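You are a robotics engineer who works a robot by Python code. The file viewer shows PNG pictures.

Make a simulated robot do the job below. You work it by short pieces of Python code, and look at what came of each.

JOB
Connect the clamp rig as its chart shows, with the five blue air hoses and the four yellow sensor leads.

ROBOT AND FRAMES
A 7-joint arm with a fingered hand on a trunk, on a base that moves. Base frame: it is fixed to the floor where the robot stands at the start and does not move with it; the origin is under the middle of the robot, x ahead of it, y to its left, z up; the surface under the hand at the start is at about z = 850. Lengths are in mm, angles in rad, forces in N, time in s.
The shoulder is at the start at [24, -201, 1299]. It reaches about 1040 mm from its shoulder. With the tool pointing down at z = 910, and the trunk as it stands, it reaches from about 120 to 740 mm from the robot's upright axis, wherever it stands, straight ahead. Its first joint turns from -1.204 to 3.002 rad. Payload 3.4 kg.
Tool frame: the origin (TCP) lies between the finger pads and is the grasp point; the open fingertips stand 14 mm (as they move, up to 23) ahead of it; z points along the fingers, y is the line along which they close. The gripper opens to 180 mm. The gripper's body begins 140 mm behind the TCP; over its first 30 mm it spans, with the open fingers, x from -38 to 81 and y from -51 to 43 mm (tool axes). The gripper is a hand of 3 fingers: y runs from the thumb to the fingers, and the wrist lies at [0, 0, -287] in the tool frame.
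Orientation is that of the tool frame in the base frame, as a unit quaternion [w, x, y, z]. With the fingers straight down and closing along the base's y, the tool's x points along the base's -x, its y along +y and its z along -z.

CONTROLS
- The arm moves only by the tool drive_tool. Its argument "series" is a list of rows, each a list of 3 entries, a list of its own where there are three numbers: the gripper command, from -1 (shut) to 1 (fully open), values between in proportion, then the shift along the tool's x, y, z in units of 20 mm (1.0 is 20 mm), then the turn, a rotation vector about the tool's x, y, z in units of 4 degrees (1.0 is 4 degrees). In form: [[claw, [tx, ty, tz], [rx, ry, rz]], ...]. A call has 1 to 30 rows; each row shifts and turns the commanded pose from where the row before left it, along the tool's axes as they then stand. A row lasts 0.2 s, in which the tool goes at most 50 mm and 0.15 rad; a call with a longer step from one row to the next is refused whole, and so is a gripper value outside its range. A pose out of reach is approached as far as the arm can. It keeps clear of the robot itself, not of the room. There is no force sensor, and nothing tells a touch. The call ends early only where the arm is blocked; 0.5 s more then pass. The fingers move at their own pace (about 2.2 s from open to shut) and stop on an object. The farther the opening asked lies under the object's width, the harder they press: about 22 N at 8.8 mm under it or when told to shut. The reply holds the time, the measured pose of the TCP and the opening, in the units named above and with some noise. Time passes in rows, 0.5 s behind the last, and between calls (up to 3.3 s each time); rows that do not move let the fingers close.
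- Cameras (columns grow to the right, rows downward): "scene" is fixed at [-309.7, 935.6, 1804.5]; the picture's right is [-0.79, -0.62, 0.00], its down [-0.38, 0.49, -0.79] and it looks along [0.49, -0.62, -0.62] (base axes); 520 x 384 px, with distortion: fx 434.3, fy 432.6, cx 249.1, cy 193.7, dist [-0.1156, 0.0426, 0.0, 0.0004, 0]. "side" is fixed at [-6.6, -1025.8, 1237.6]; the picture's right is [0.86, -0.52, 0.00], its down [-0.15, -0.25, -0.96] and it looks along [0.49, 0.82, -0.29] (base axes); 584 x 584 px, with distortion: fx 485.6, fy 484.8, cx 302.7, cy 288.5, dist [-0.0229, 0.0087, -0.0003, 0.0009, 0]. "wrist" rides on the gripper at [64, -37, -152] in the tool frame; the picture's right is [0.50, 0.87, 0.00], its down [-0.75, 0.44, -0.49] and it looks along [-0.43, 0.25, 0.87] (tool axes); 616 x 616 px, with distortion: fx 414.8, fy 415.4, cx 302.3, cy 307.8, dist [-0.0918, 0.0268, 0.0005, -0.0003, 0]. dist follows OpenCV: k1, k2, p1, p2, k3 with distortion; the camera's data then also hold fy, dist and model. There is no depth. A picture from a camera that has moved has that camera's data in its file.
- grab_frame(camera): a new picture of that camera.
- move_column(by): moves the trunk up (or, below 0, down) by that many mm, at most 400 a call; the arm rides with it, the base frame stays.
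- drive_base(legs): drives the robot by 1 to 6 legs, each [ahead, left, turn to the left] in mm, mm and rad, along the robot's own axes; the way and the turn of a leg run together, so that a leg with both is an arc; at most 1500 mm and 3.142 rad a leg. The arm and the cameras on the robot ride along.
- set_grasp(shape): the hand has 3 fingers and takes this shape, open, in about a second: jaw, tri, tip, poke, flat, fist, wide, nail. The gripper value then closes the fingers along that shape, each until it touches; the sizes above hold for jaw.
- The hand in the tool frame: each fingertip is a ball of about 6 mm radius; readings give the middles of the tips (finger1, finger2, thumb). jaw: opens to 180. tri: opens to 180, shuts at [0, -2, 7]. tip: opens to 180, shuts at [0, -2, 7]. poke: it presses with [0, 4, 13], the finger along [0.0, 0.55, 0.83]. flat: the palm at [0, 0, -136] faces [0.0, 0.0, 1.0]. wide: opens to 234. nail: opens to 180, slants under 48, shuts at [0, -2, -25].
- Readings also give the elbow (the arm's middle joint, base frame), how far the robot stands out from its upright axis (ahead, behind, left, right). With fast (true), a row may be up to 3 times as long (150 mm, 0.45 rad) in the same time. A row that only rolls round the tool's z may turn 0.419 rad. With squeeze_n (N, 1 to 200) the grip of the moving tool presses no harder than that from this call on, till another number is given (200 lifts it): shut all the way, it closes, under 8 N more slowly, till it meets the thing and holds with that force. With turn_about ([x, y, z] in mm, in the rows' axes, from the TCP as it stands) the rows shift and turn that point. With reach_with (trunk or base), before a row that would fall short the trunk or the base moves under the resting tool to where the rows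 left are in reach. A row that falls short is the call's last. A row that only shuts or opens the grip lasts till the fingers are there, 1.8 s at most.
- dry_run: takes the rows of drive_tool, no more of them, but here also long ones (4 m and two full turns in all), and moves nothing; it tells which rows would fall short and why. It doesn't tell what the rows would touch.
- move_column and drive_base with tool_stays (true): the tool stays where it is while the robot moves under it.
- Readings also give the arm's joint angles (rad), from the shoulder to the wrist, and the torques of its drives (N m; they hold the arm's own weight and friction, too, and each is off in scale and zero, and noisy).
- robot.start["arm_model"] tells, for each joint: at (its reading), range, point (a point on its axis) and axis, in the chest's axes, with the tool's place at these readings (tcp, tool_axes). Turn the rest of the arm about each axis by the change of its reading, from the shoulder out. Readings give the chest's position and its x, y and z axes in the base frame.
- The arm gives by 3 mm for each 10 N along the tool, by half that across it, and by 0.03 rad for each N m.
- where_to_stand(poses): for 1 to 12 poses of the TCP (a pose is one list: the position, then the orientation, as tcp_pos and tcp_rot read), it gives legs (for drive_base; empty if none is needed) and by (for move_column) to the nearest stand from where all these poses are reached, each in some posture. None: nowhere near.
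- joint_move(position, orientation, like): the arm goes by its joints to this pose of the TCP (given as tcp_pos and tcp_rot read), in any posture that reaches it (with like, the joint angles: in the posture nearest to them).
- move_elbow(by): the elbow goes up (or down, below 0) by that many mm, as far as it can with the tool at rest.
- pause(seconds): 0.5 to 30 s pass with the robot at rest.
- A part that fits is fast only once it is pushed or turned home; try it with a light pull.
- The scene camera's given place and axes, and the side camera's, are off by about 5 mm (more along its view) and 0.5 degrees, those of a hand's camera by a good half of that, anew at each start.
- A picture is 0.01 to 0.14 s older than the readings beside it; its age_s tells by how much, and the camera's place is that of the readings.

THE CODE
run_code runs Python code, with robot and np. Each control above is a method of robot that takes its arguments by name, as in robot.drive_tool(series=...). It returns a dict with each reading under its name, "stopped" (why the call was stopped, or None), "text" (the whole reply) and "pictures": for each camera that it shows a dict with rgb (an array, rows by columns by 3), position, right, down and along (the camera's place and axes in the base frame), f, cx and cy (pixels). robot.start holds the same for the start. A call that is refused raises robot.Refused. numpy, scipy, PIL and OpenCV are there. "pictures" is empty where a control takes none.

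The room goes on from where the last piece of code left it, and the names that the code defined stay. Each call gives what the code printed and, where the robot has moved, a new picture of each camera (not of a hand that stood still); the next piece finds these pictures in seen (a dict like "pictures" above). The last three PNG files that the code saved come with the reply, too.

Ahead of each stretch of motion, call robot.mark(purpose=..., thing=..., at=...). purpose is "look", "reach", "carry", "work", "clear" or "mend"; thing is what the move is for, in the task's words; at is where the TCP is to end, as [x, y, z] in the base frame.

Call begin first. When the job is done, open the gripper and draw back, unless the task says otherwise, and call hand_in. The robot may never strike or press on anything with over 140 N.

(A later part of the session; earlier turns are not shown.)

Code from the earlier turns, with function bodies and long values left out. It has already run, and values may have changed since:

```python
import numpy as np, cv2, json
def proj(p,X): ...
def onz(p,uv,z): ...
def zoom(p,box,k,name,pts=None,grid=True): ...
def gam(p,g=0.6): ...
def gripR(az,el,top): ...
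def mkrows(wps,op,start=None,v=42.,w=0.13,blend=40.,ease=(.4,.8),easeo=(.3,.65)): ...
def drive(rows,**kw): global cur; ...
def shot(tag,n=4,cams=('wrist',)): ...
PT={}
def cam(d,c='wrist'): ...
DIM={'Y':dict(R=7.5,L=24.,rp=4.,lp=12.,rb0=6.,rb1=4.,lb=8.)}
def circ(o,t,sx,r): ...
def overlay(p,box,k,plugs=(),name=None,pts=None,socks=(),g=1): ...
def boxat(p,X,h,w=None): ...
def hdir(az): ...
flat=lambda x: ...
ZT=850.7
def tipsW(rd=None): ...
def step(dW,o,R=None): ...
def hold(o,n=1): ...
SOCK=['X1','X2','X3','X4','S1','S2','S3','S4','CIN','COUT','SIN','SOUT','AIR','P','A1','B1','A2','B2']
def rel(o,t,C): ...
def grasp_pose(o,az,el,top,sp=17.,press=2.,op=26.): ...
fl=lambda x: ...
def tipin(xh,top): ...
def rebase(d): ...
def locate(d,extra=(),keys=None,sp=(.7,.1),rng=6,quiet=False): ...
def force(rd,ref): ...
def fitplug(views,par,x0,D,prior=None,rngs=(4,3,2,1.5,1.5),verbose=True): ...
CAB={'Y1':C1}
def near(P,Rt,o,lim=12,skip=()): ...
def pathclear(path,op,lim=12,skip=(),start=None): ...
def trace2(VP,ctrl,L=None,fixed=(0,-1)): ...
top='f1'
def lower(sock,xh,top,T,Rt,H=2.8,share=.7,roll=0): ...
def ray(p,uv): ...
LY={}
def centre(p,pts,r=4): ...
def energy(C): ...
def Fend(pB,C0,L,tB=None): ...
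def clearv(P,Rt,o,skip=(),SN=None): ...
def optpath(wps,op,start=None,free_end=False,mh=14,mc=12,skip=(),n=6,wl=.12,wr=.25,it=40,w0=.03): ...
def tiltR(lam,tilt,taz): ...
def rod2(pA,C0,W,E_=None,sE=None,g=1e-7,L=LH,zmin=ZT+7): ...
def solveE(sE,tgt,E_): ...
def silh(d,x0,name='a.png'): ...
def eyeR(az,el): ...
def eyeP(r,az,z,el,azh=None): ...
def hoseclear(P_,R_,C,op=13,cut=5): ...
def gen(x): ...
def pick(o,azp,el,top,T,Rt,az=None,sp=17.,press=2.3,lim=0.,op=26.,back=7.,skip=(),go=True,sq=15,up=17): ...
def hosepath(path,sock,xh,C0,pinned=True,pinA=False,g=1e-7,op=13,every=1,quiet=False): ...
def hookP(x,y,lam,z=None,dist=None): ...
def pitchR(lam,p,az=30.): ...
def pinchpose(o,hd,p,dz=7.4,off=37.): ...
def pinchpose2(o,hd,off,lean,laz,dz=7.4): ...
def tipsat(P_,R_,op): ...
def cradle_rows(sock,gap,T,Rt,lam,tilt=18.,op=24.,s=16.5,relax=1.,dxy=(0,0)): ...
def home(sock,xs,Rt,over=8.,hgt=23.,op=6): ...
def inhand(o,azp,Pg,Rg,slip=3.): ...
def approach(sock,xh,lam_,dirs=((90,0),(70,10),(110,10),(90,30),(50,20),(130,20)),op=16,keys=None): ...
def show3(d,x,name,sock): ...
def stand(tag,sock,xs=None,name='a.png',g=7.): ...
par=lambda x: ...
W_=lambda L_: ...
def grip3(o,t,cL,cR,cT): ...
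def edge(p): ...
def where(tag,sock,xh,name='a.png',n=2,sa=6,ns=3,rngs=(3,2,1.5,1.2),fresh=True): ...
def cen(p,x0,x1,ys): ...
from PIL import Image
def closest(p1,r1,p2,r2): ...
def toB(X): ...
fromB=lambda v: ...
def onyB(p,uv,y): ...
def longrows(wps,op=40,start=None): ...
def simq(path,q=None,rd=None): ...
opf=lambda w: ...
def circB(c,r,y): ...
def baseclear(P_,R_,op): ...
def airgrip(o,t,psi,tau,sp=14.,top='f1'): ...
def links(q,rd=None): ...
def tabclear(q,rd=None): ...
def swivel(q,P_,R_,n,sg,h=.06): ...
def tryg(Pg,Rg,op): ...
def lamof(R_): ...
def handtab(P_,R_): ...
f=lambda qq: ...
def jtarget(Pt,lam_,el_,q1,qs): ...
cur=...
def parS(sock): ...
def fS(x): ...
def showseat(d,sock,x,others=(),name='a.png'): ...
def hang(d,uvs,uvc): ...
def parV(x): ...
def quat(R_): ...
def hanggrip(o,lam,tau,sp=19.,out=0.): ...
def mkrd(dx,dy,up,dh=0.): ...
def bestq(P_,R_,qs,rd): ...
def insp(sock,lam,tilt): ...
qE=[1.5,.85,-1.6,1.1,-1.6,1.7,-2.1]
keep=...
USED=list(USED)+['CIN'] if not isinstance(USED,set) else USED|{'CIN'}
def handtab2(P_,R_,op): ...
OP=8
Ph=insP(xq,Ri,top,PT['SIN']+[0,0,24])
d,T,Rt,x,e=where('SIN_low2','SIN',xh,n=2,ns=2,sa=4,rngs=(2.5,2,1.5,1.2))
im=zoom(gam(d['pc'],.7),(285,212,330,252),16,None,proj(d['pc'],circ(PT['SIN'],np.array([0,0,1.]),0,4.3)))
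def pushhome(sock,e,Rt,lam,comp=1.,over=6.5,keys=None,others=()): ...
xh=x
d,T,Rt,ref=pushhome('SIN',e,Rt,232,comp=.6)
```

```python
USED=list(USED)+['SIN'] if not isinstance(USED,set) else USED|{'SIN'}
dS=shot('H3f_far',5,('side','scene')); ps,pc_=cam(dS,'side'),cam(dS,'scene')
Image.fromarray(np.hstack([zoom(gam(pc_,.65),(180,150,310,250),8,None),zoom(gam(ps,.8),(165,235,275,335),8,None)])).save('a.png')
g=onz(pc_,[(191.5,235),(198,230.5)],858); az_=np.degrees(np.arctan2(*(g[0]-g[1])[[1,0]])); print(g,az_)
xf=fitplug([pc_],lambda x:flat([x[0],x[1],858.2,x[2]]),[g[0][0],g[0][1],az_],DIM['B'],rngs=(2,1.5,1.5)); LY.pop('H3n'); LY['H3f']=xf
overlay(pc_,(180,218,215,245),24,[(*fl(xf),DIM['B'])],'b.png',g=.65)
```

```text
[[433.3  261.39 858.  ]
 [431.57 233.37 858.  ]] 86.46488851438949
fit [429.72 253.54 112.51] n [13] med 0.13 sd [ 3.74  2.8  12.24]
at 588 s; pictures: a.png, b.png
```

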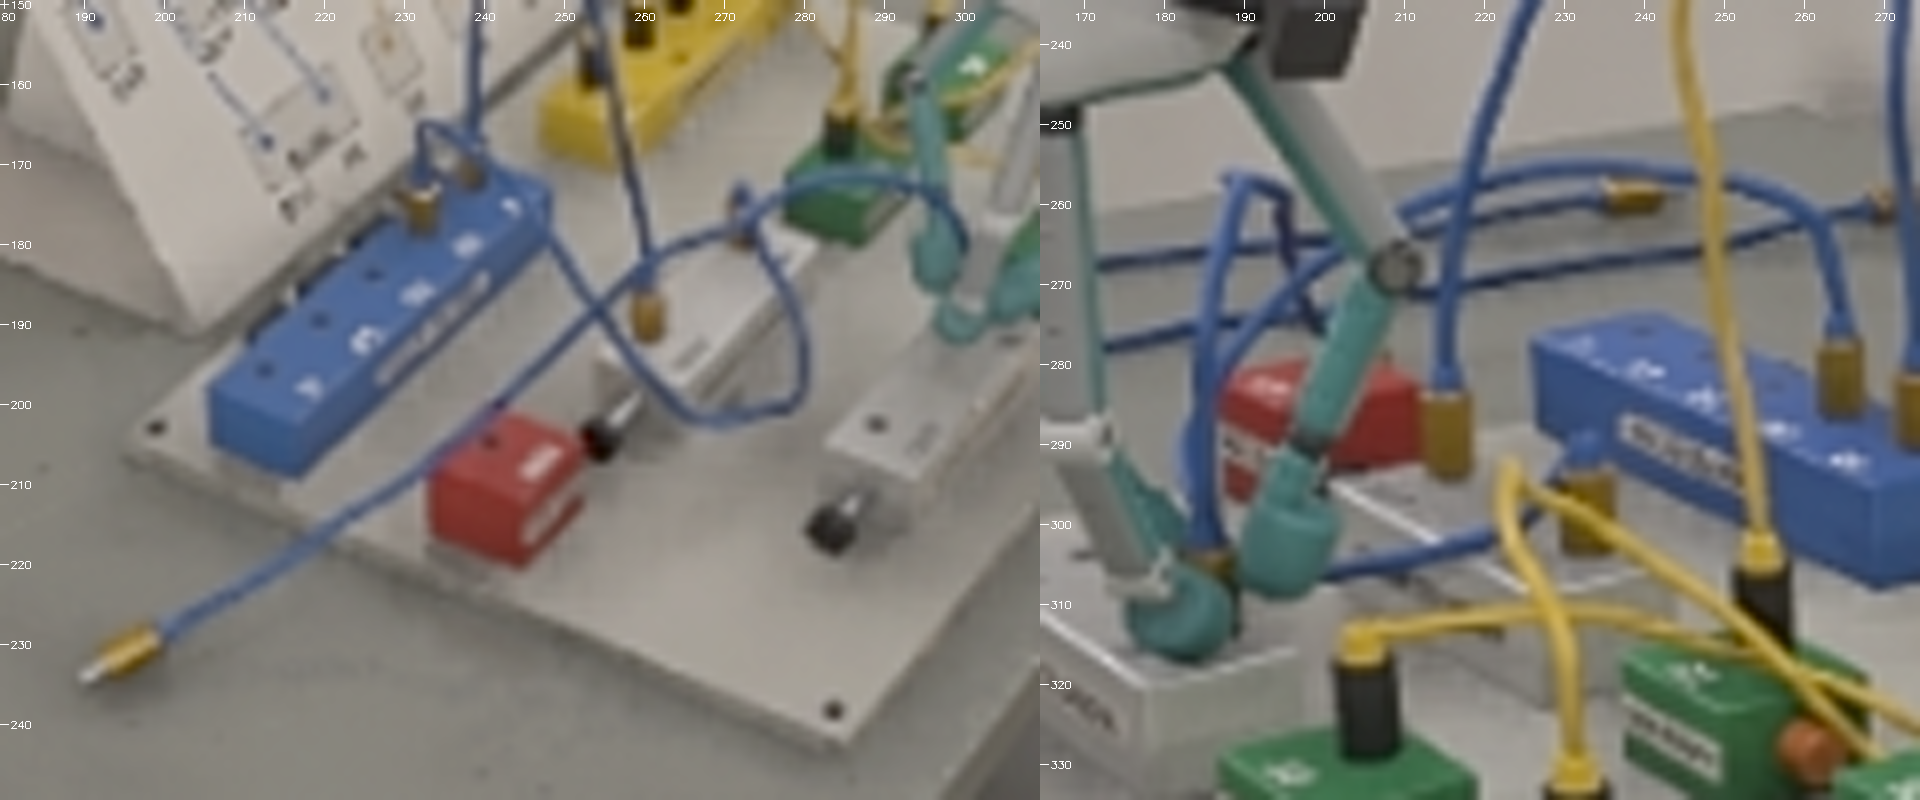

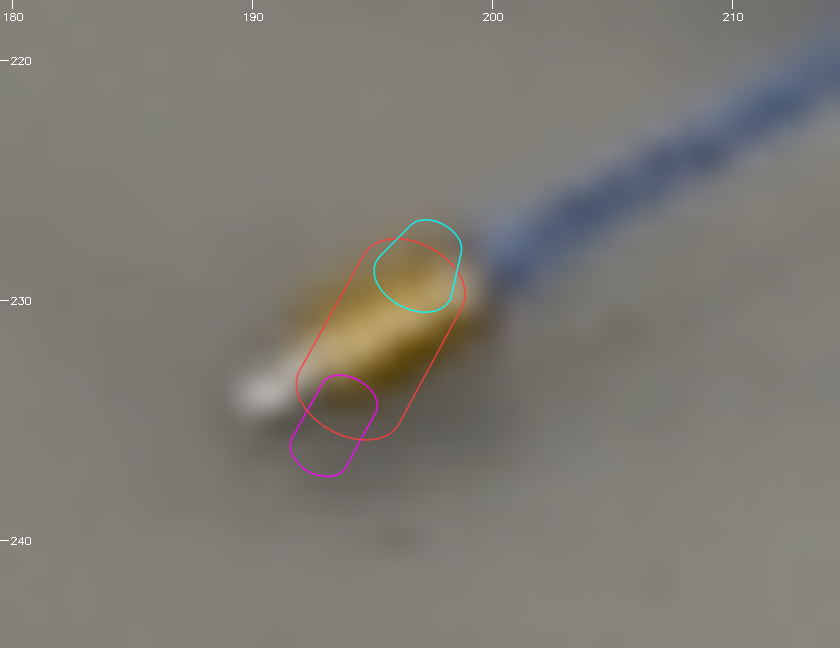

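```python
Xt=onz(pc_,(189.6,234.4),855.5)
for z in(858,863,868,873): Xr=onz(pc_,(198.8,229.3),z); v=Xt-Xr; print(z,Xt.round(),Xr.round(),round(np.linalg.norm(v),1),round(np.degrees(np.arctan2(v[1],v[0]))),round(np.degrees(np.arcsin(v[2]/np.linalg.norm(v)))))
Xr=onz(pc_,(201,228),866)
C_=[(299,178),(296,173.5),(288,171.3),(279,173),(271,178),(261,182),(253,189),(243,199),(232,209),(220,216.5),(210,222.5)]
S_=[(185.3,295),(185.5,280),(186.5,268),(189,258),(193,258),(195,263),(196,269),(198.5,275)]
CAB['H3']=trace2([(pc_,C_),(ps,S_)],[PT['SIN']+[0,0,31.6],(275,-85,980),(300,-35,1000),(325,20,985),(350,75,955),(380,130,915),(405,180,885),Xr],L=425); print(CAB['H3'][::12].round())
LY['H3f']=np.array([436.,252,68])
PO={'far3':(*grasp_pose(np.array([436,252,858.]),68,40,top),[1.3,.7,-1.5,1.5,-1.6,.9,-2.3]),'A1':(*insp('A1',42,38),qE),'B1':(*insp('B1',44,38),qE),'P':(*insp('P',35,38),qE),'H4n':(*grasp_pose(fl(LY['H4n'])[0],183,50,top),[1.2,.4,-1.5,1.,-1.4,1.8,1.7]),
    'over4':(np.array([75,318,832.]),gripR(186,67,top),[1.1,.6,-1.5,1.6,-1.6,1.5,2.1]),'SOUT':(*insp('SOUT',225,14),[1.2,1.4,-1.4,2,-1.7,1.2,.8]),'far4':(*grasp_pose(np.array([500,295,858.]),50,40,top),[1.3,.7,-1.5,1.5,-1.6,.9,-2.]),
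    'over5':(np.array([55,485,832.]),gripR(180,67,top),[1.1,.4,-1.5,1.4,-1.6,1.5,2.3]),'AIR':(*insp('AIR',225,14),[1.2,1.2,-1.4,1.8,-1.7,1.2,1.])}
print(cur['robot x, y, heading'],cur['chest position'])
for dx,dy,up,dh in[(175,0,0,0),(175,40,0,0),(175,40,0,.15),(190,0,40,.15),(150,-20,0,.15),(175,-20,0,.3)]:
    rd=mkrd(dx,dy,up,dh); out=[]
    for k,(P_,R_,qs) in PO.items():
        q_,m,j,e=bestq(P_,R_,qs,rd); out.append('%s %.2f(j%d)%s'%(k,m,j,'' if e<2 else ' E%.0f'%e))
    print((dx,dy,up,dh),' | '.join(out))
```

```text
858 [442. 261. 856.] [433. 228. 858.] 34.9 76 -4
863 [442. 261. 856.] [429. 231. 863.] 33.3 67 -13
868 [442. 261. 856.] [426. 235. 868.] 33.4 58 -22
873 [442. 261. 856.] [422. 239. 873.] 35.1 48 -30
length 428.0 cost 17
[[ 267. -104.  928.]
 [ 277.  -88.  967.]
 [ 291.  -57.  989.]
 [ 310.  -19.  993.]
 [ 330.   18.  980.]
 [ 345.   54.  962.]
 [ 357.   89.  941.]
 [ 371.  122.  915.]
 [ 389.  156.  896.]
 [ 409.  192.  881.]]
[-315.1, 229.2, 0.269] [-311.8, 219.9, 1332.3]
(175, 0, 0, 0) far3 0.09(j7) | A1 0.17(j6) | B1 0.20(j6) | P 0.10(j6) | H4n 0.45(j6) | over4 0.45(j7) | SOUT 0.27(j4) | far4 0.59(j5) | over5 0.35(j7) | AIR 0.53(j4)
(175, 40, 0, 0) far3 -0.04(j7) | A1 0.20(j6) | B1 0.22(j6) | P 0.14(j6) | H4n 0.45(j6) | over4 0.46(j7) | SOUT 0.33(j4) | far4 0.70(j5) | over5 0.34(j7) | AIR 0.54(j4)
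(175, 40, 0, 0.15) far3 -0.04(j7) | A1 0.24(j6) | B1 0.26(j6) | P 0.21(j6) | H4n 0.45(j6) | over4 0.43(j7) | SOUT 0.28(j4) | far4 0.53(j5) | over5 0.28(j7) | AIR 0.46(j4)
(190, 0, 40, 0.15) far3 0.37(j3) | A1 0.28(j6) | B1 0.30(j6) | P 0.25(j6) | H4n 0.45(j6) | over4 0.45(j7) | SOUT 0.23(j4) | far4 0.45(j5) | over5 0.35(j7) | AIR 0.44(j4)
(150, -20, 0, 0.15) far3 0.12(j7) | A1 0.17(j6) | B1 0.20(j6) | P 0.11(j6) | H4n 0.45(j6) | over4 0.45(j7) | SOUT 0.26(j4) | far4 0.53(j5) | over5 0.35(j7) | AIR 0.52(j4)
(175, -20, 0, 0.3) far3 0.24(j3) | A1 0.25(j6) | B1 0.26(j6) | P 0.23(j6) | H4n 0.45(j6) | over4 0.35(j7) | SOUT 0.15(j4) | far4 0.44(j5) | over5 0.26(j7) | AIR 0.37(j4)
at 588 s; pictures: none, as the robot has not moved
```

```python
T0_=T+[0,0,3.]
W=[(T0_+[-14,-14,40],Rt),((195,-70,1005),gripR(262,96,top)),((175,60,1040),gripR(325,88,top)),((185,170,1040),gripR(25,78,top))]
rows=mkrows(W,30,start=(T0_,Rt),v=[22,42,46,46],w=.145,blend=[20,60,60],ease=(.6,)); cl=pathclear(mkrows.path,30,20,skip=('table',)); print(len(rows),cl)
rows=mkrows(W,30,start=(T0_,Rt),v=[22,42,46,46],w=.22,blend=[20,60,60],ease=(.6,)); print(len(rows))
pre=[step([0,0,-2.5],OP,Rt),step([0,0,0],OP,Rt)]
r=drive(pre); print('F',force(cur,ref))
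pre=[step([-.2,-.3,4.5],OP,Rt),step([-.2,-.3,4.5],OP,Rt),step([0,0,-1.],OP,Rt),step([0,0,0],30,Rt)]
dr=robot.dry_run(series=pre+rows)['text']; print(dr)
if 'every row is in reach' in dr and all(v[0]>3 or v[2]<2 for k,v in cl.items()):
    robot.mark(purpose="clear",thing="blue air hose plug at SLIDE IN",at=W[0][0].tolist()); drive(pre+rows[:2])
    robot.mark(purpose="reach",thing="far plug of the third blue air hose",at=[430,240,866]); r=drive(rows[2:],fast=True)
    if not r['stopped']:
        h_=cur['robot x, y, heading'][2]; keep(robot.drive_base(legs=[[180*np.cos(h_)-15*np.sin(h_),-180*np.sin(h_)-15*np.cos(h_),0]])); print(cur['robot x, y, heading'])
```

```text
22 {'sl': (9.9, 'f1d', 0), 'plugSIN': (5.4, 'f2d', 0), '~H3': (7.4, 'thd', 2)}
16
t 588.9 stopped None tcp [265.9, -105.9, 916.4] [0.114, -0.652, 0.75, 0.003] open 17.1 tips [[8.5, 5.2, 5.0], [-9.8, 3.9, 4.9], [0.8, -11.0, 4.6]]
   q [1.089, 1.471, -1.4, 1.614, -1.555, 1.045, 0.522] tq [5.87, 6.17, 4.75, 1.68, -0.14, -0.55, 0.12] elbow [-77.8, -310.7, 1303.7] chest [-312.3, 219.1, 1332.6]
F [-3.44 -2.58 15.55]
every row is in reach
fingertips at the last pose, as now bent (base frame): [[194.0, 174.0, 1033.0], [184.0, 160.0, 1030.0], [177.0, 177.0, 1030.0]]
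t 591.5 stopped None tcp [254.2, -115.2, 947.1] [0.112, -0.657, 0.746, 0.005] open 30.9 tips [[18.4, 10.1, 6.9], [-18.1, 11.0, 6.5], [0.5, -20.9, 6.4]]
   q [1.108, 1.538, -1.363, 1.677, -1.534, 1.101, 0.511] tq [10.17, 10.05, 10.05, 2.0, 0.77, -0.13, 0.06] elbow [-99.6, -322.4, 1318.7] chest [-309.5, 218.7, 1331.8]
t 595.0 stopped None tcp [184.8, 170.1, 1036.2] [0.005, 0.881, 0.461, 0.105] open 31.2 tips [[18.4, 10.1, 6.9], [-18.1, 11.0, 6.5], [0.5, -20.9, 6.4]]
   q [1.461, 1.012, -1.408, 2.049, -1.763, 1.522, -1.241] tq [16.59, 2.15, 9.72, 1.71, 0.52, -0.27, 0.13] elbow [63.9, -201.0, 1304.1] chest [-309.0, 220.5, 1324.8]
t 597.1 stopped None tcp [362.6, 158.7, 1037.4] [0.005, 0.88, 0.462, 0.106] open 31.2 tips [[18.4, 10.1, 6.9], [-18.1, 11.0, 6.5], [0.5, -20.9, 6.4]]
   q [1.459, 1.016, -1.408, 2.051, -1.763, 1.52, -1.239] tq [16.44, 2.22, 9.51, 1.34, 0.58, -0.32, 0.09] elbow [240.9, -213.7, 1300.7] chest [-130.8, 206.0, 1324.1]
[-136.1, 213.6, 0.273]
at 597 s; pictures: scene, wrist, side
```

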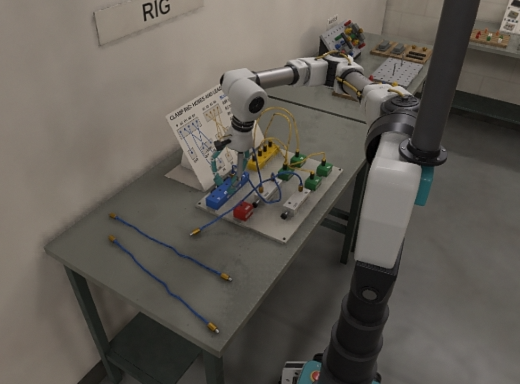

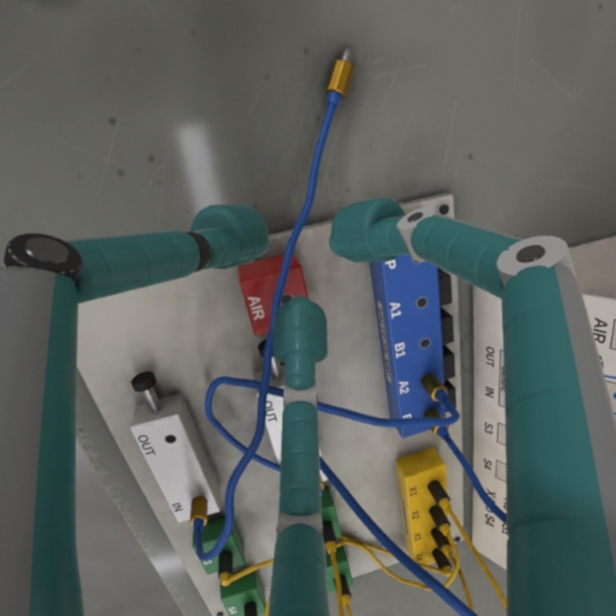

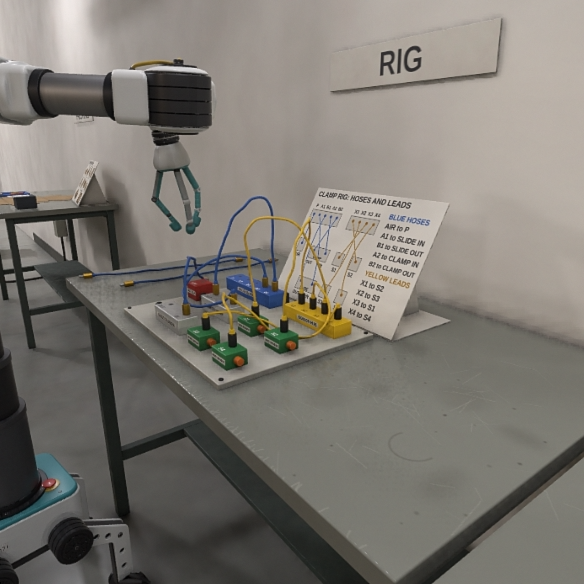

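```python
d=rebase(shot('H3f_high',4,('wrist','side','scene'))); T,Rt,pw=locate(d); pc_=cam(d,'scene')
for nm,a,b in[('tip',(189.8,234.2),(347.3,49.5)),('rear',(198.8,229.3),(336.5,92))]:
    X,e=closest(pc_['position'],ray(pc_,a)[0],pw['position'],ray(pw,b)[0]); print(nm,X.round(1),round(e,1))
x0=np.array([438,250,859,62,-15.])
xp=fitplug([pw,pc_],par,x0,DIM['B'],prior=lambda y:(y-x0)/[6,6,6,10,12],rngs=(8,6,4,3,2,1.5,1.5))
o,t=par(xp); print('pin tip low point',(o+12*t)[2]-4-ZT,'shoulder low',o[2]-7-ZT,'rear low',(o-23.6*t)[2]-7-ZT)
a=overlay(pw,(305,35,375,115),10,[(o,t,DIM['B'])],g=.7); b=overlay(pc_,(180,218,212,243),32,[(o,t,DIM['B'])],g=.65); Image.fromarray(np.hstack([a,b])).save('a.png')
showseat(d,'SIN',[0]*5,name='b.png') if False else overlay(cam(d,'side'),(172,292,202,320),26,[(*parS('SIN')([0]*5),DIM['B'])],'b.png',g=.8)[0,0]
```

```text
locate ['SOUT', 'A1'] shift [ 0.33 -1.07 -0.25] turn [-0.06  0.04  0.02] res [[0.1, -0.1], [-0.1, 0.1]]
tip [442.2 260.6 855.8] -0.7
rear [430.  231.5 863. ] -0.9
fit [440.44 250.46 852.94  62.34 -16.92] n [98, 16] med 0.25 sd [0.66 0.41 1.97 0.87 1.79]
pin tip low point -5.250132684431264 shoulder low -4.758590159975029 rear low 2.108110138122356
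at 597 s; pictures: a.png, b.png
```

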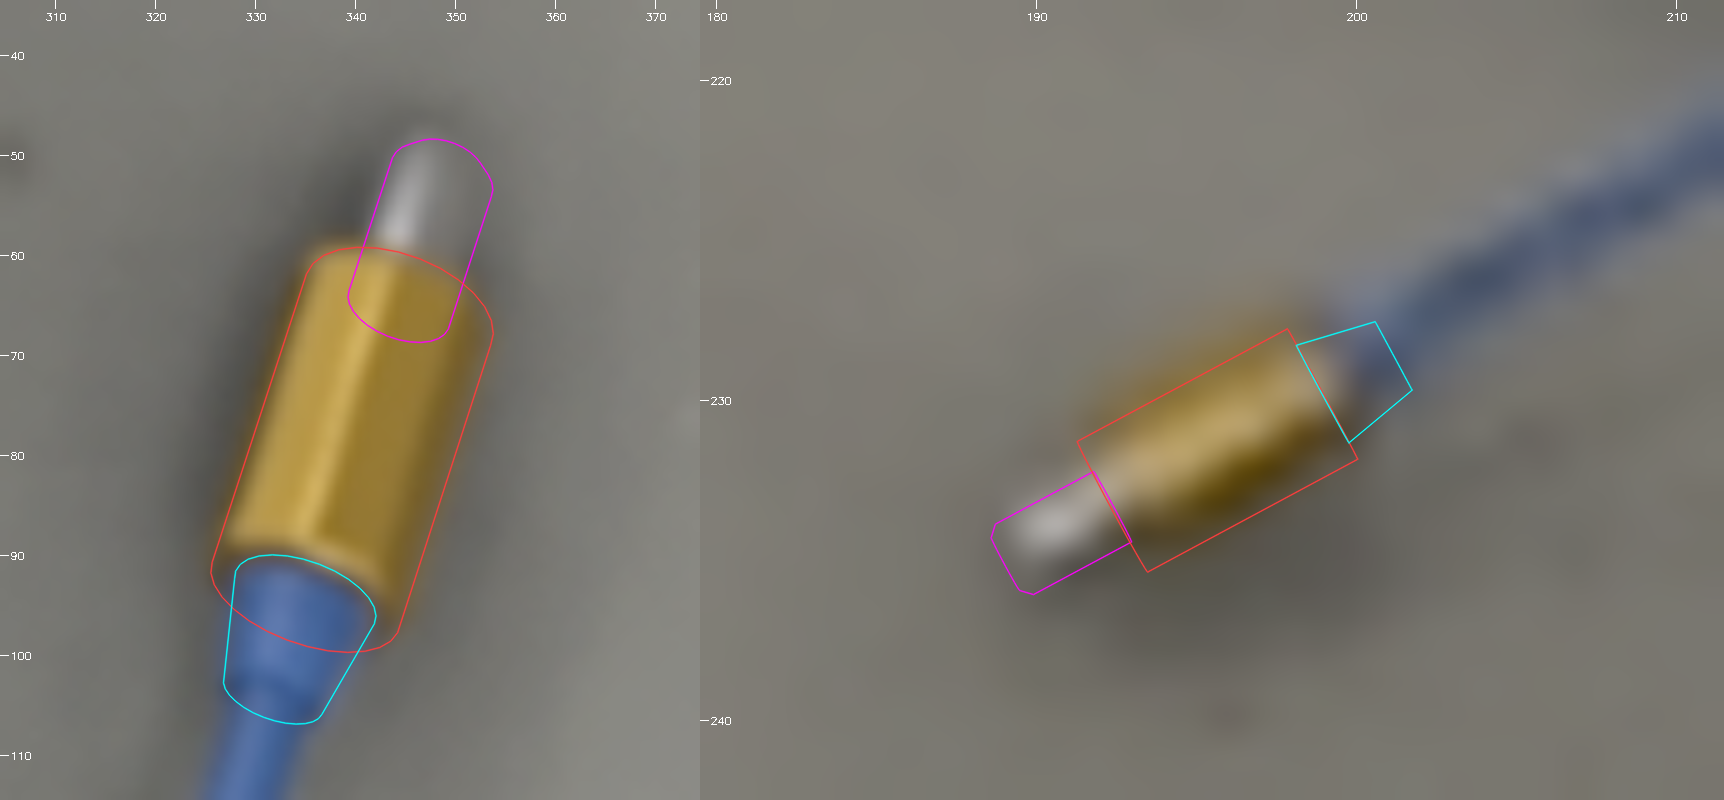

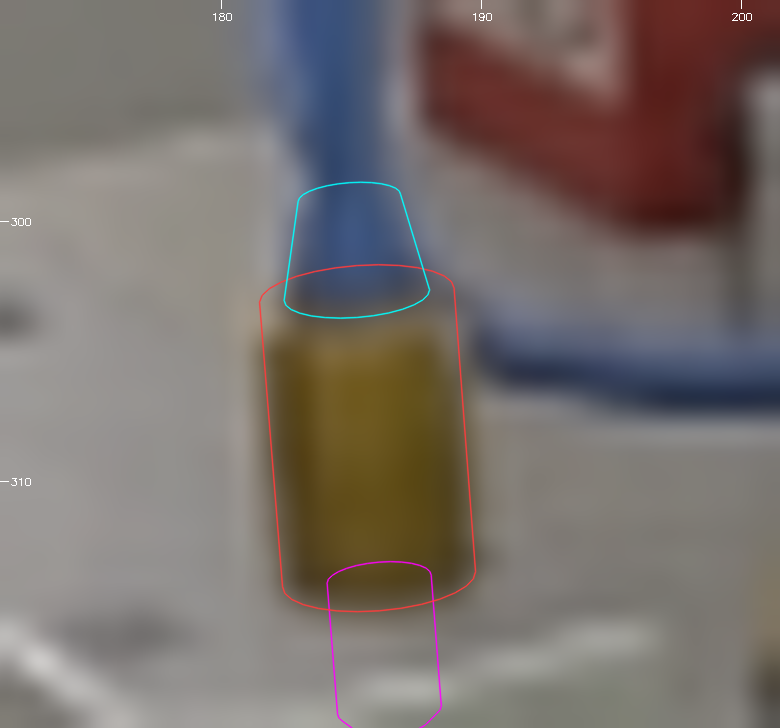

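```python
def parT(x):
    "a plug that rests on its front: shoulder x, y, heading, pitch"
    t_=par([0,0,0,x[2],x[3]])[1]; z=max(6.9*np.cos(np.radians(x[3])),3.7*np.cos(np.radians(x[3]))-11.5*t_[2]); return np.array([x[0],x[1],ZT+z]),t_
xp=fitplug([pw,pc_],parT,[438,250,62,-14],DIM['B'],rngs=(4,3,2,1.5,1.5)); o,t=parT(xp)
LY.pop('H3f',None)
Pg,Rg=airgrip(o,t,0,42+xp[3],18.5); print(Pg,tipsat(Pg,Rg,24)[:,2]-ZT,near(Pg,Rg,26,25))
Ppre=Pg-Rg[:,2]*30+[0,0,22]
rows=mkrows([(Ppre+[-8,-14,30],gripR(xp[2]-6,50,top)),(Ppre,Rg)],26,start=(T,Rt),v=[36,20],w=.145,blend=25); cl=pathclear(mkrows.path,27,25); print(len(rows),cl)
dr=robot.dry_run(series=rows+longrows([(Pg,Rg)],26,start=(Ppre,Rg)))['text']; print(dr)
if 'every row is in reach' in dr and all(v[0]>3 for v in cl.values()):
    drive(rows+hold(26,1))
    d=rebase(shot('H3f_pre',4,('wrist','scene'))); T,Rt,pw2=locate(d)
    xp2=fitplug([pw2,pw],parT,xp,DIM['B'],rngs=(5,4,3,2,1.5,1.5)); xp3=fitplug([pw2],parT,xp2,DIM['B'],rngs=(3,2,1.5,1.5)); o,t=parT(xp3)
    overlay(pw2,boxat(pw2,o-12*t,55),8,[(o,t,DIM['B'])],'a.png',g=.7)
```

```text
fit [438.98 249.91  62.21 -17.58] n [100, 17] med 0.30 sd [0.34 0.33 0.9  1.72]
[430.07 233.   867.05] [25.05  4.98  4.98] {'table': (-1.4, 'f2d'), '~H3': (5.4, 'palm'), 'man': (6.9, 'f2p'), 'plate': (21.1, 'f2m')}
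9 {'~H3': (20.1, 'f2d', 8), 'man': (22.4, 'f2m', 8)}
every row is in reach
fingertips at the last pose, as now bent (base frame): [[439.0, 251.0, 877.0], [446.0, 224.0, 854.0], [414.0, 240.0, 854.0]]
t 599.9 stopped None tcp [419.1, 214.2, 907.9] [-0.114, 0.633, 0.658, 0.392] open 25.2 tips [[17.3, 8.8, 7.4], [-17.2, 10.1, 6.9], [-0.7, -19.2, 8.2]]
   q [1.042, 1.192, -1.539, 1.873, -1.785, 0.356, -2.265] tq [13.61, 7.23, 8.93, 4.65, 0.61, -0.78, 0.15] elbow [174.8, -269.9, 1238.3] chest [-130.8, 204.7, 1325.2]
locate [] shift [-0.  0. -0.] turn [0. 0. 0.] res 
fit [437.39 251.2   67.45 -15.58] n [64, 84] med 0.21 sd [0.24 0.24 0.73 0.91]
fit [436.74 250.76  62.96 -18.36] n [77] med 0.11 sd [0.24 0.29 0.71 0.92]
at 600 s; pictures: scene, wrist, side, a.png
```

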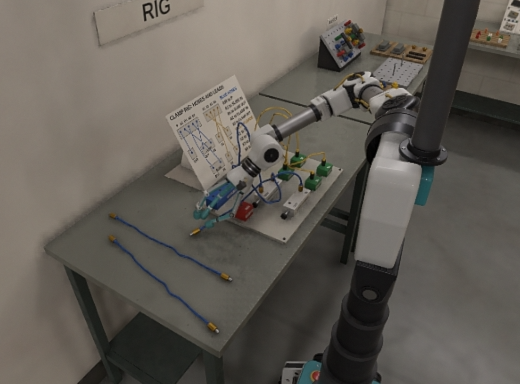

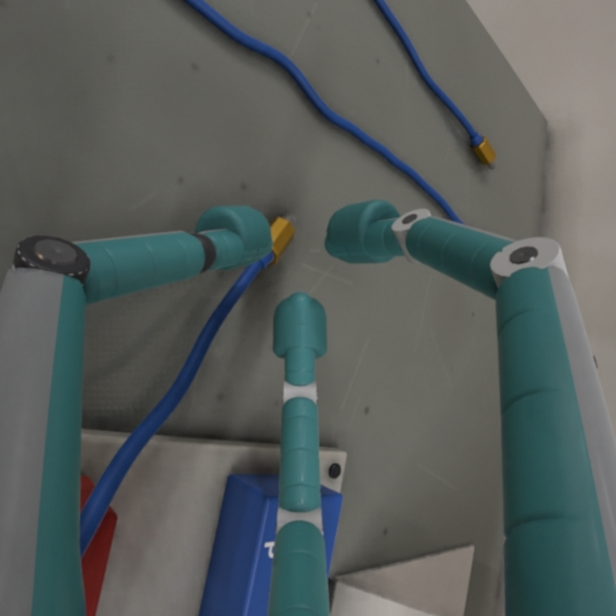

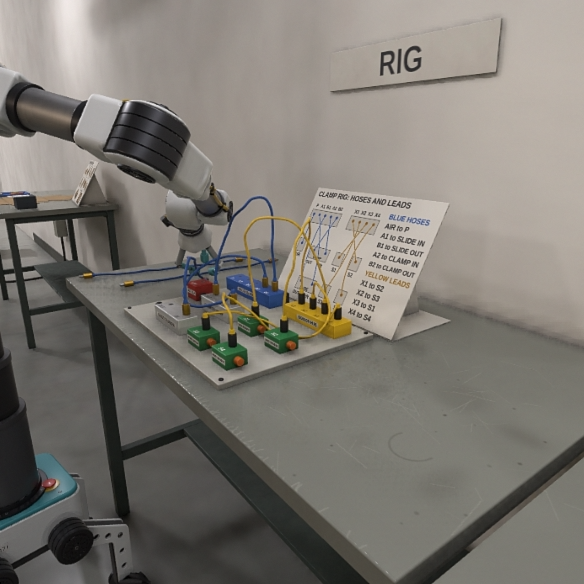

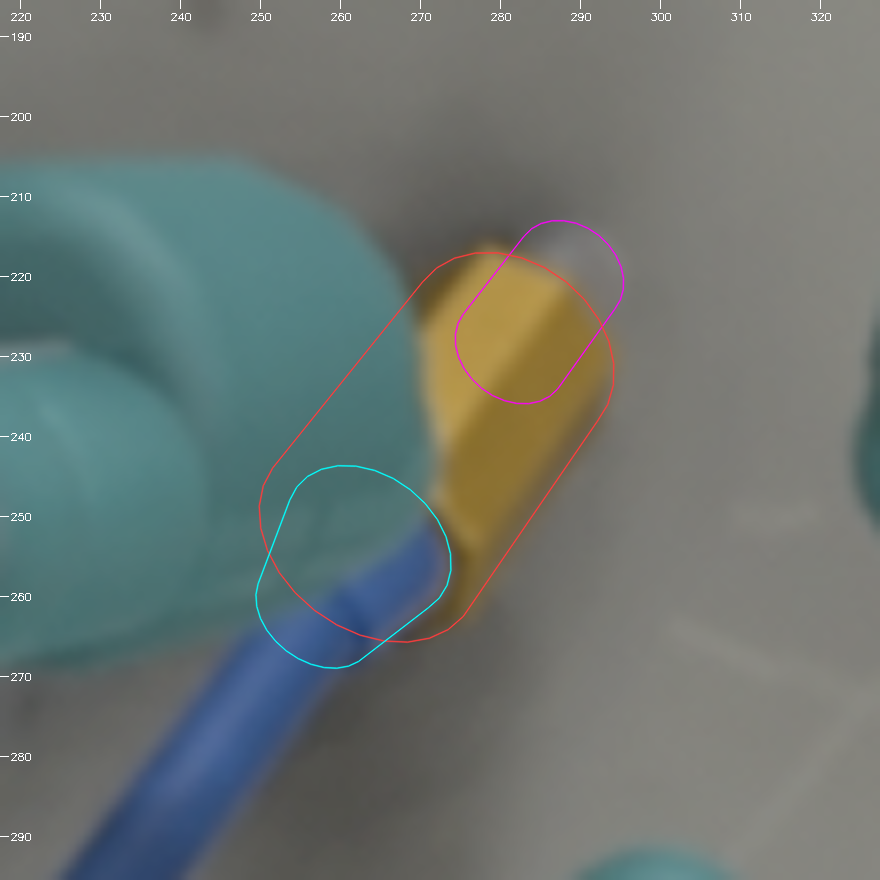

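```python
Pg,Rg=airgrip(o,t,0,25.5,18.5); zt=tipsat(Pg,Rg,25)[1:,2].mean()-ZT; Pg=Pg+[0,0,max(0,5.6-zt)]; print(Pg,zt,near(Pg,Rg,25,12))
rows=mkrows([(Pg-Rg[:,2]*6+[0,0,9],Rg),(Pg,Rg)],26,start=(T,Rt),v=[15,6],blend=8,ease=(.6,),easeo=(.5,))
for P_,R_ in mkrows.path: v=tipsat(P_,R_,25.5)-o; s=v@t; print(P_.round(1),s.round(1),np.linalg.norm(v-np.outer(s,t),axis=1).round(1))
dr=robot.dry_run(series=rows)['text']; print(dr)
if 'every row is in reach' in dr:
    drive(rows); d=rebase(shot('H3f_down',2,('wrist',))); pw3=cam(d,'wrist')
    xp4=fitplug([pw3],parT,xp3,DIM['B'],rngs=(4,3,2,1.5)); rel(*parT(xp4),d['T']+np.array(cur['fingertips'])@d['R'].T); print(tipsW()[:,2]-ZT); overlay(pw3,(240,195,360,315),8,[(*parT(xp4),DIM['B'])],'a.png',g=.7)
```

```text
[428.21 234.05 867.82] 5.328412114035814 {'table': (-0.4, 'f2d'), 'man': (9.2, 'f2p'), '~H3': (10.3, 'f2d')}
[421.1 218.1 901.5] [-34.1 -45.7 -45.4] [44.3 25.3 24.1]
[423.9 224.6 890.4] [-23.7 -35.6 -35.4] [35.8 19.6 18.9]
[426.2 230.  880.2] [-14.7 -26.8 -26.8] [27.8 16.5 16.4]
[427.1 231.8 875.3] [-11.3 -23.4 -23.4] [23.8 16.3 16.3]
[427.8 233.3 870.3] [ -8.1 -20.2 -20.2] [19.6 17.2 17.2]
[428.2 234.  867.8] [ -6.6 -18.7 -18.7] [17.5 18.1 18.1]
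every row is in reach
fingertips at the last pose, as now bent (base frame): [[436.0, 251.0, 877.0], [443.0, 225.0, 856.0], [414.0, 241.0, 856.0]]
t 601.5 stopped None tcp [427.1, 235.3, 869.0] [-0.114, 0.634, 0.667, 0.376] open 25.2 tips [[17.3, 8.8, 7.4], [-17.2, 10.1, 6.9], [-0.2, -18.7, 7.2]]
   q [1.044, 1.089, -1.585, 1.775, -1.812, 0.353, -2.255] tq [13.71, 6.79, 7.59, 2.79, 0.39, -0.16, 0.08] elbow [197.3, -242.6, 1221.3] chest [-131.1, 205.0, 1325.0]
fit [436.99 250.82  64.13 -17.9 ] n [142] med 0.18 sd [0.18 0.21 0.42 0.55]
   s -5.8 side 1.7 up 19.7 dist 19.8
   s -19.4 side -15.0 up -7.3 dist 16.7
   s -18.4 side 18.4 up -5.3 dist 19.1
[27.5   6.69  6.85]
at 602 s; pictures: scene, wrist, side, a.png
```

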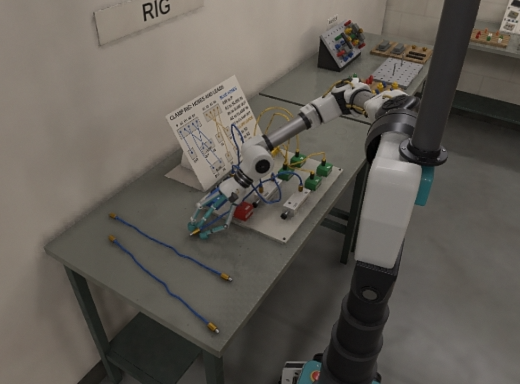

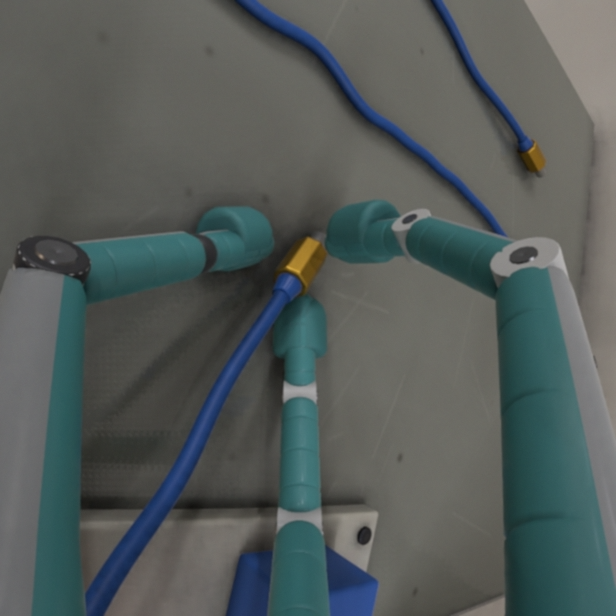

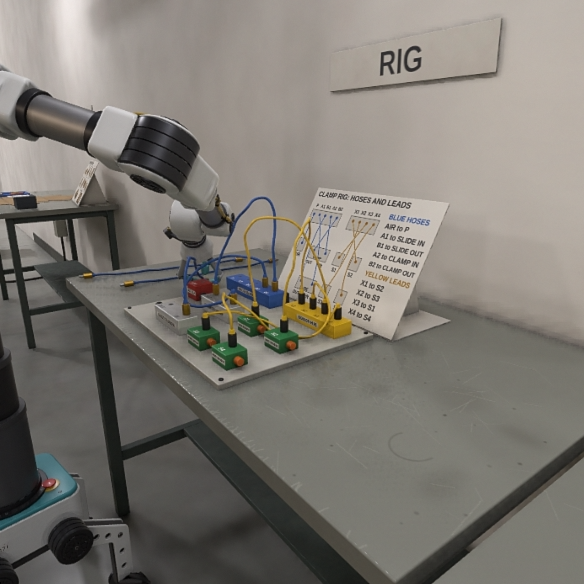

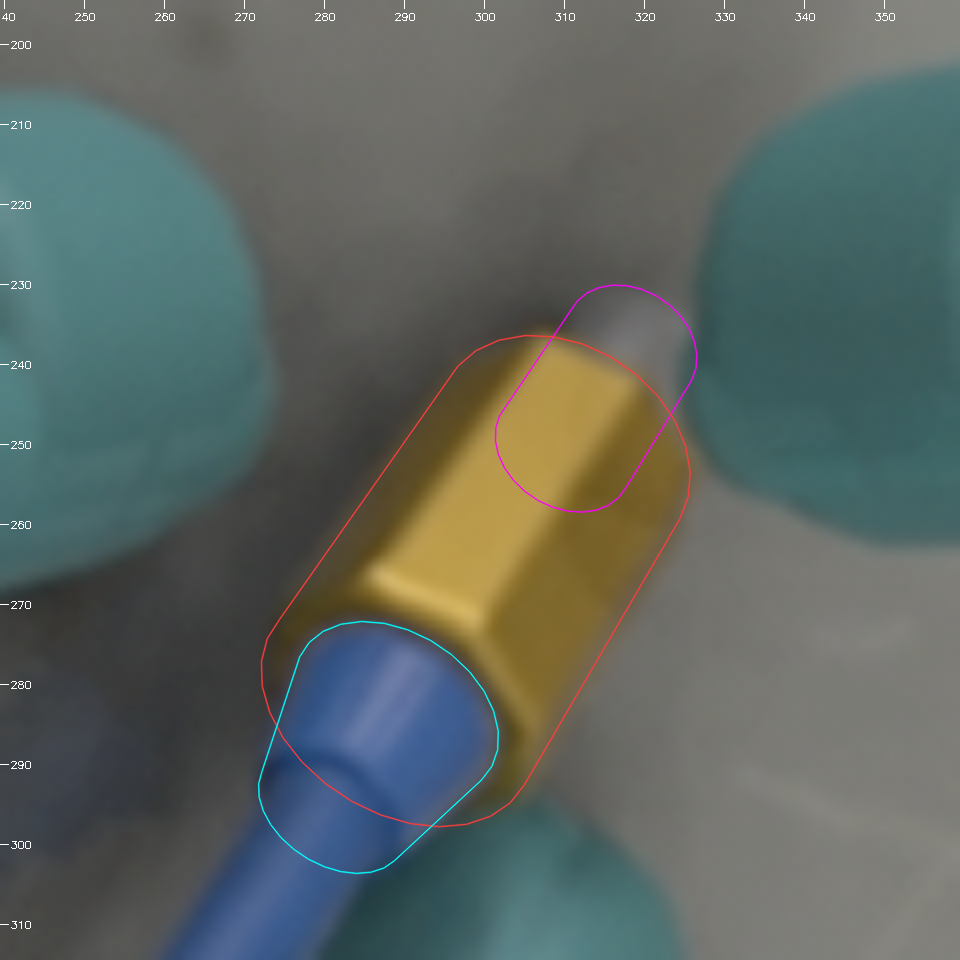

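```python
from PIL import Image
for c,k in (('wrist',2),('scene',2),('side',2)):
    p=robot.grab_frame(camera=c)['pictures'][c]
    Image.fromarray(p['rgb']).resize((p['rgb'].shape[1]*k,p['rgb'].shape[0]*k),Image.LANCZOS).save(c+'.png')
import linecache
ks=sorted([k for k in linecache.cache if k.startswith('code')],key=lambda s:int(s[4:]))
print(ks[-14:])
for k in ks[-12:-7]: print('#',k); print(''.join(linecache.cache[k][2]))
```

```text
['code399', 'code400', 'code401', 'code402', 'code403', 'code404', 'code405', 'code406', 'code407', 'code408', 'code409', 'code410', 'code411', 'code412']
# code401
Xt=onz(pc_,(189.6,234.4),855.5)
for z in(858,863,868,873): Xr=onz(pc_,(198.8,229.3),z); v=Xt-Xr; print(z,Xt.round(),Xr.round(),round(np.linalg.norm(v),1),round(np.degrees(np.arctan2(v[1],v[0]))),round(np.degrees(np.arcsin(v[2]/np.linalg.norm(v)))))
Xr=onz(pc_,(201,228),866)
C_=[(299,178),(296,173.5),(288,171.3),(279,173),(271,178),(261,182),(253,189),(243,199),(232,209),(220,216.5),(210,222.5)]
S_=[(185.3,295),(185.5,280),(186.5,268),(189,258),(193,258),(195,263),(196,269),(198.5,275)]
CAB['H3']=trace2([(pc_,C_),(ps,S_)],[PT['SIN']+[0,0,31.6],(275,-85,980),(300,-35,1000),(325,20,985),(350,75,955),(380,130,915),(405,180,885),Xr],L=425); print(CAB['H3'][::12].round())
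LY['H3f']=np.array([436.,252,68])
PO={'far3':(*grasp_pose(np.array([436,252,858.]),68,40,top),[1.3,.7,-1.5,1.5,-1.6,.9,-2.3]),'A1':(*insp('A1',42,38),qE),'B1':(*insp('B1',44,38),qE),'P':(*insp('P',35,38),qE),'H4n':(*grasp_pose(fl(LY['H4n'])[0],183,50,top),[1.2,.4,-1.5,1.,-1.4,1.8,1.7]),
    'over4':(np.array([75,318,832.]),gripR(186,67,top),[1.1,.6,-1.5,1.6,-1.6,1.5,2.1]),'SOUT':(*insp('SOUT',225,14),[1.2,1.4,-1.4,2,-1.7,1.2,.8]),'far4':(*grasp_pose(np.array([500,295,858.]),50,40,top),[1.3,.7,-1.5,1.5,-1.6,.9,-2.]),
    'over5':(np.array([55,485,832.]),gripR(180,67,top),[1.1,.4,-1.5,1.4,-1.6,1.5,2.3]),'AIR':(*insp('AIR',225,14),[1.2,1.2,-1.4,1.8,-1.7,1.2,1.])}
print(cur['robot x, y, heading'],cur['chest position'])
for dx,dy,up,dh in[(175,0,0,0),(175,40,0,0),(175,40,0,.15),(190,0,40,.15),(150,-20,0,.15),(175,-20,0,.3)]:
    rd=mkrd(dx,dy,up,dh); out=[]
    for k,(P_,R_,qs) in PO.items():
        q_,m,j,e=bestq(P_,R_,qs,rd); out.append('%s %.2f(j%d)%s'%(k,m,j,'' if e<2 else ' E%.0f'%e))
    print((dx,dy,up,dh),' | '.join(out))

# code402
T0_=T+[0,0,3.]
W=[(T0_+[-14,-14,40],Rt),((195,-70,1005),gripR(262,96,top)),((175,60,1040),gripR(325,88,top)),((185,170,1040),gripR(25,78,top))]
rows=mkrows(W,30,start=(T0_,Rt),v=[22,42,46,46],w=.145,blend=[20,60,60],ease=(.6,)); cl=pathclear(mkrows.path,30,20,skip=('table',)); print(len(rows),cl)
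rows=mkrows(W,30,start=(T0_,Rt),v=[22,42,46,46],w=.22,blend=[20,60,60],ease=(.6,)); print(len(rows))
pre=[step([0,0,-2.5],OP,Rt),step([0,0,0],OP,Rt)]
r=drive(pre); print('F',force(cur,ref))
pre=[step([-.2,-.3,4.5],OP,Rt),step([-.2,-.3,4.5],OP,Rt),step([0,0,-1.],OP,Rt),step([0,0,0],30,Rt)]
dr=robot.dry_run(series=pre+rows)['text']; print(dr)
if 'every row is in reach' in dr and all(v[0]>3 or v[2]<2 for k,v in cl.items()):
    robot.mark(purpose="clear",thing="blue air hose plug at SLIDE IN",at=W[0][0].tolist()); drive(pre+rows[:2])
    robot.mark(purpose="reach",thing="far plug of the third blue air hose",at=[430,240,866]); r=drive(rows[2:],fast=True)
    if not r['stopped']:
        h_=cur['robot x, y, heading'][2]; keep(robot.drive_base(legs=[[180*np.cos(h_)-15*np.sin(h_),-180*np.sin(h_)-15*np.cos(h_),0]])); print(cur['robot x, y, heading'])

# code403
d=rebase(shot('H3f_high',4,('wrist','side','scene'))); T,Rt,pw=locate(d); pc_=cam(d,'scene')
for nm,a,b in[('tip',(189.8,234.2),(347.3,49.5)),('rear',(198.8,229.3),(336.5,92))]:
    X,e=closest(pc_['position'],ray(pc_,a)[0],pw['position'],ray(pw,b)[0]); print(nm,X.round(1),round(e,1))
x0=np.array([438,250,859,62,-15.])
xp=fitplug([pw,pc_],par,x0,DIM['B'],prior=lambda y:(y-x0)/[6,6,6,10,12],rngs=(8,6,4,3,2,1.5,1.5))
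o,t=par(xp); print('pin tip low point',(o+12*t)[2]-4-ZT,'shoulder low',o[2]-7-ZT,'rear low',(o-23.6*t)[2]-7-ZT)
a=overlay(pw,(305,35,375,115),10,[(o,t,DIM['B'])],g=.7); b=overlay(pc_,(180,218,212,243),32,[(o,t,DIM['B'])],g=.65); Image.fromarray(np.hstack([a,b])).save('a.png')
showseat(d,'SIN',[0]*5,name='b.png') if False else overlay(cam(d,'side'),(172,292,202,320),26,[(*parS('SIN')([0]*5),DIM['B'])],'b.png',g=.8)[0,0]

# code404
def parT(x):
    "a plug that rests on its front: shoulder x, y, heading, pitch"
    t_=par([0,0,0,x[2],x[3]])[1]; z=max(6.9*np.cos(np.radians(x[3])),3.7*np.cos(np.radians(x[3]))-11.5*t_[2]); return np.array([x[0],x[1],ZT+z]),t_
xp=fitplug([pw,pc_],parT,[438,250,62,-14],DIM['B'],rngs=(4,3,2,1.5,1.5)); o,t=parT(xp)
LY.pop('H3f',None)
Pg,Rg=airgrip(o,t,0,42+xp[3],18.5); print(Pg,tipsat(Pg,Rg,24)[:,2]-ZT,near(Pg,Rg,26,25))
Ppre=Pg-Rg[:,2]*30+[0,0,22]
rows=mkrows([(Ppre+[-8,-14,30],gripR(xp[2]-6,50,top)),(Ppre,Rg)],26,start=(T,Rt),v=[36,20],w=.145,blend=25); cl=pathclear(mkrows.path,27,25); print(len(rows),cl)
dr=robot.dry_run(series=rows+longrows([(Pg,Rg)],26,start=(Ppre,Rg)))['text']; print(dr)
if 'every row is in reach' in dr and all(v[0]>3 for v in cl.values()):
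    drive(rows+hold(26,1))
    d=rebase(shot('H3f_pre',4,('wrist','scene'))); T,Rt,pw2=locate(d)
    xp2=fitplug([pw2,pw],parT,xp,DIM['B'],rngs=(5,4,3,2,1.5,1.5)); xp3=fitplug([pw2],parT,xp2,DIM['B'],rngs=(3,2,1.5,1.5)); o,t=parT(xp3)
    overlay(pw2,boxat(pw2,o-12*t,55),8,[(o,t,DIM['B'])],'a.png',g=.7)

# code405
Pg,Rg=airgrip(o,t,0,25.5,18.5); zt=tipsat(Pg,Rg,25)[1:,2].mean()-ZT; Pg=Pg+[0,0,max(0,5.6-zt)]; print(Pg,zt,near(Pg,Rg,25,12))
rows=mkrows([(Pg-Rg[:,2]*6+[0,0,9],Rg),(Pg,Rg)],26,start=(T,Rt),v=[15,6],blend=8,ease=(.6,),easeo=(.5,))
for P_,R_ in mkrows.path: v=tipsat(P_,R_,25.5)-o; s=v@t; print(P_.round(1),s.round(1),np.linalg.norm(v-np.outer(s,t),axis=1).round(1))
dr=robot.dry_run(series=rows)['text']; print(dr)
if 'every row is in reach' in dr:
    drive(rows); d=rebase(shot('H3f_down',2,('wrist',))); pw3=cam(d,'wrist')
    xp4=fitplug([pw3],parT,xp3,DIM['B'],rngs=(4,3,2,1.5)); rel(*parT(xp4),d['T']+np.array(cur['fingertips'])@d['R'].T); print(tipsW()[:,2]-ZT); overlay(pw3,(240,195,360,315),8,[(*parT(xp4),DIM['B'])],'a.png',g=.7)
at 602 s; pictures: wrist.png, scene.png, side.png
```

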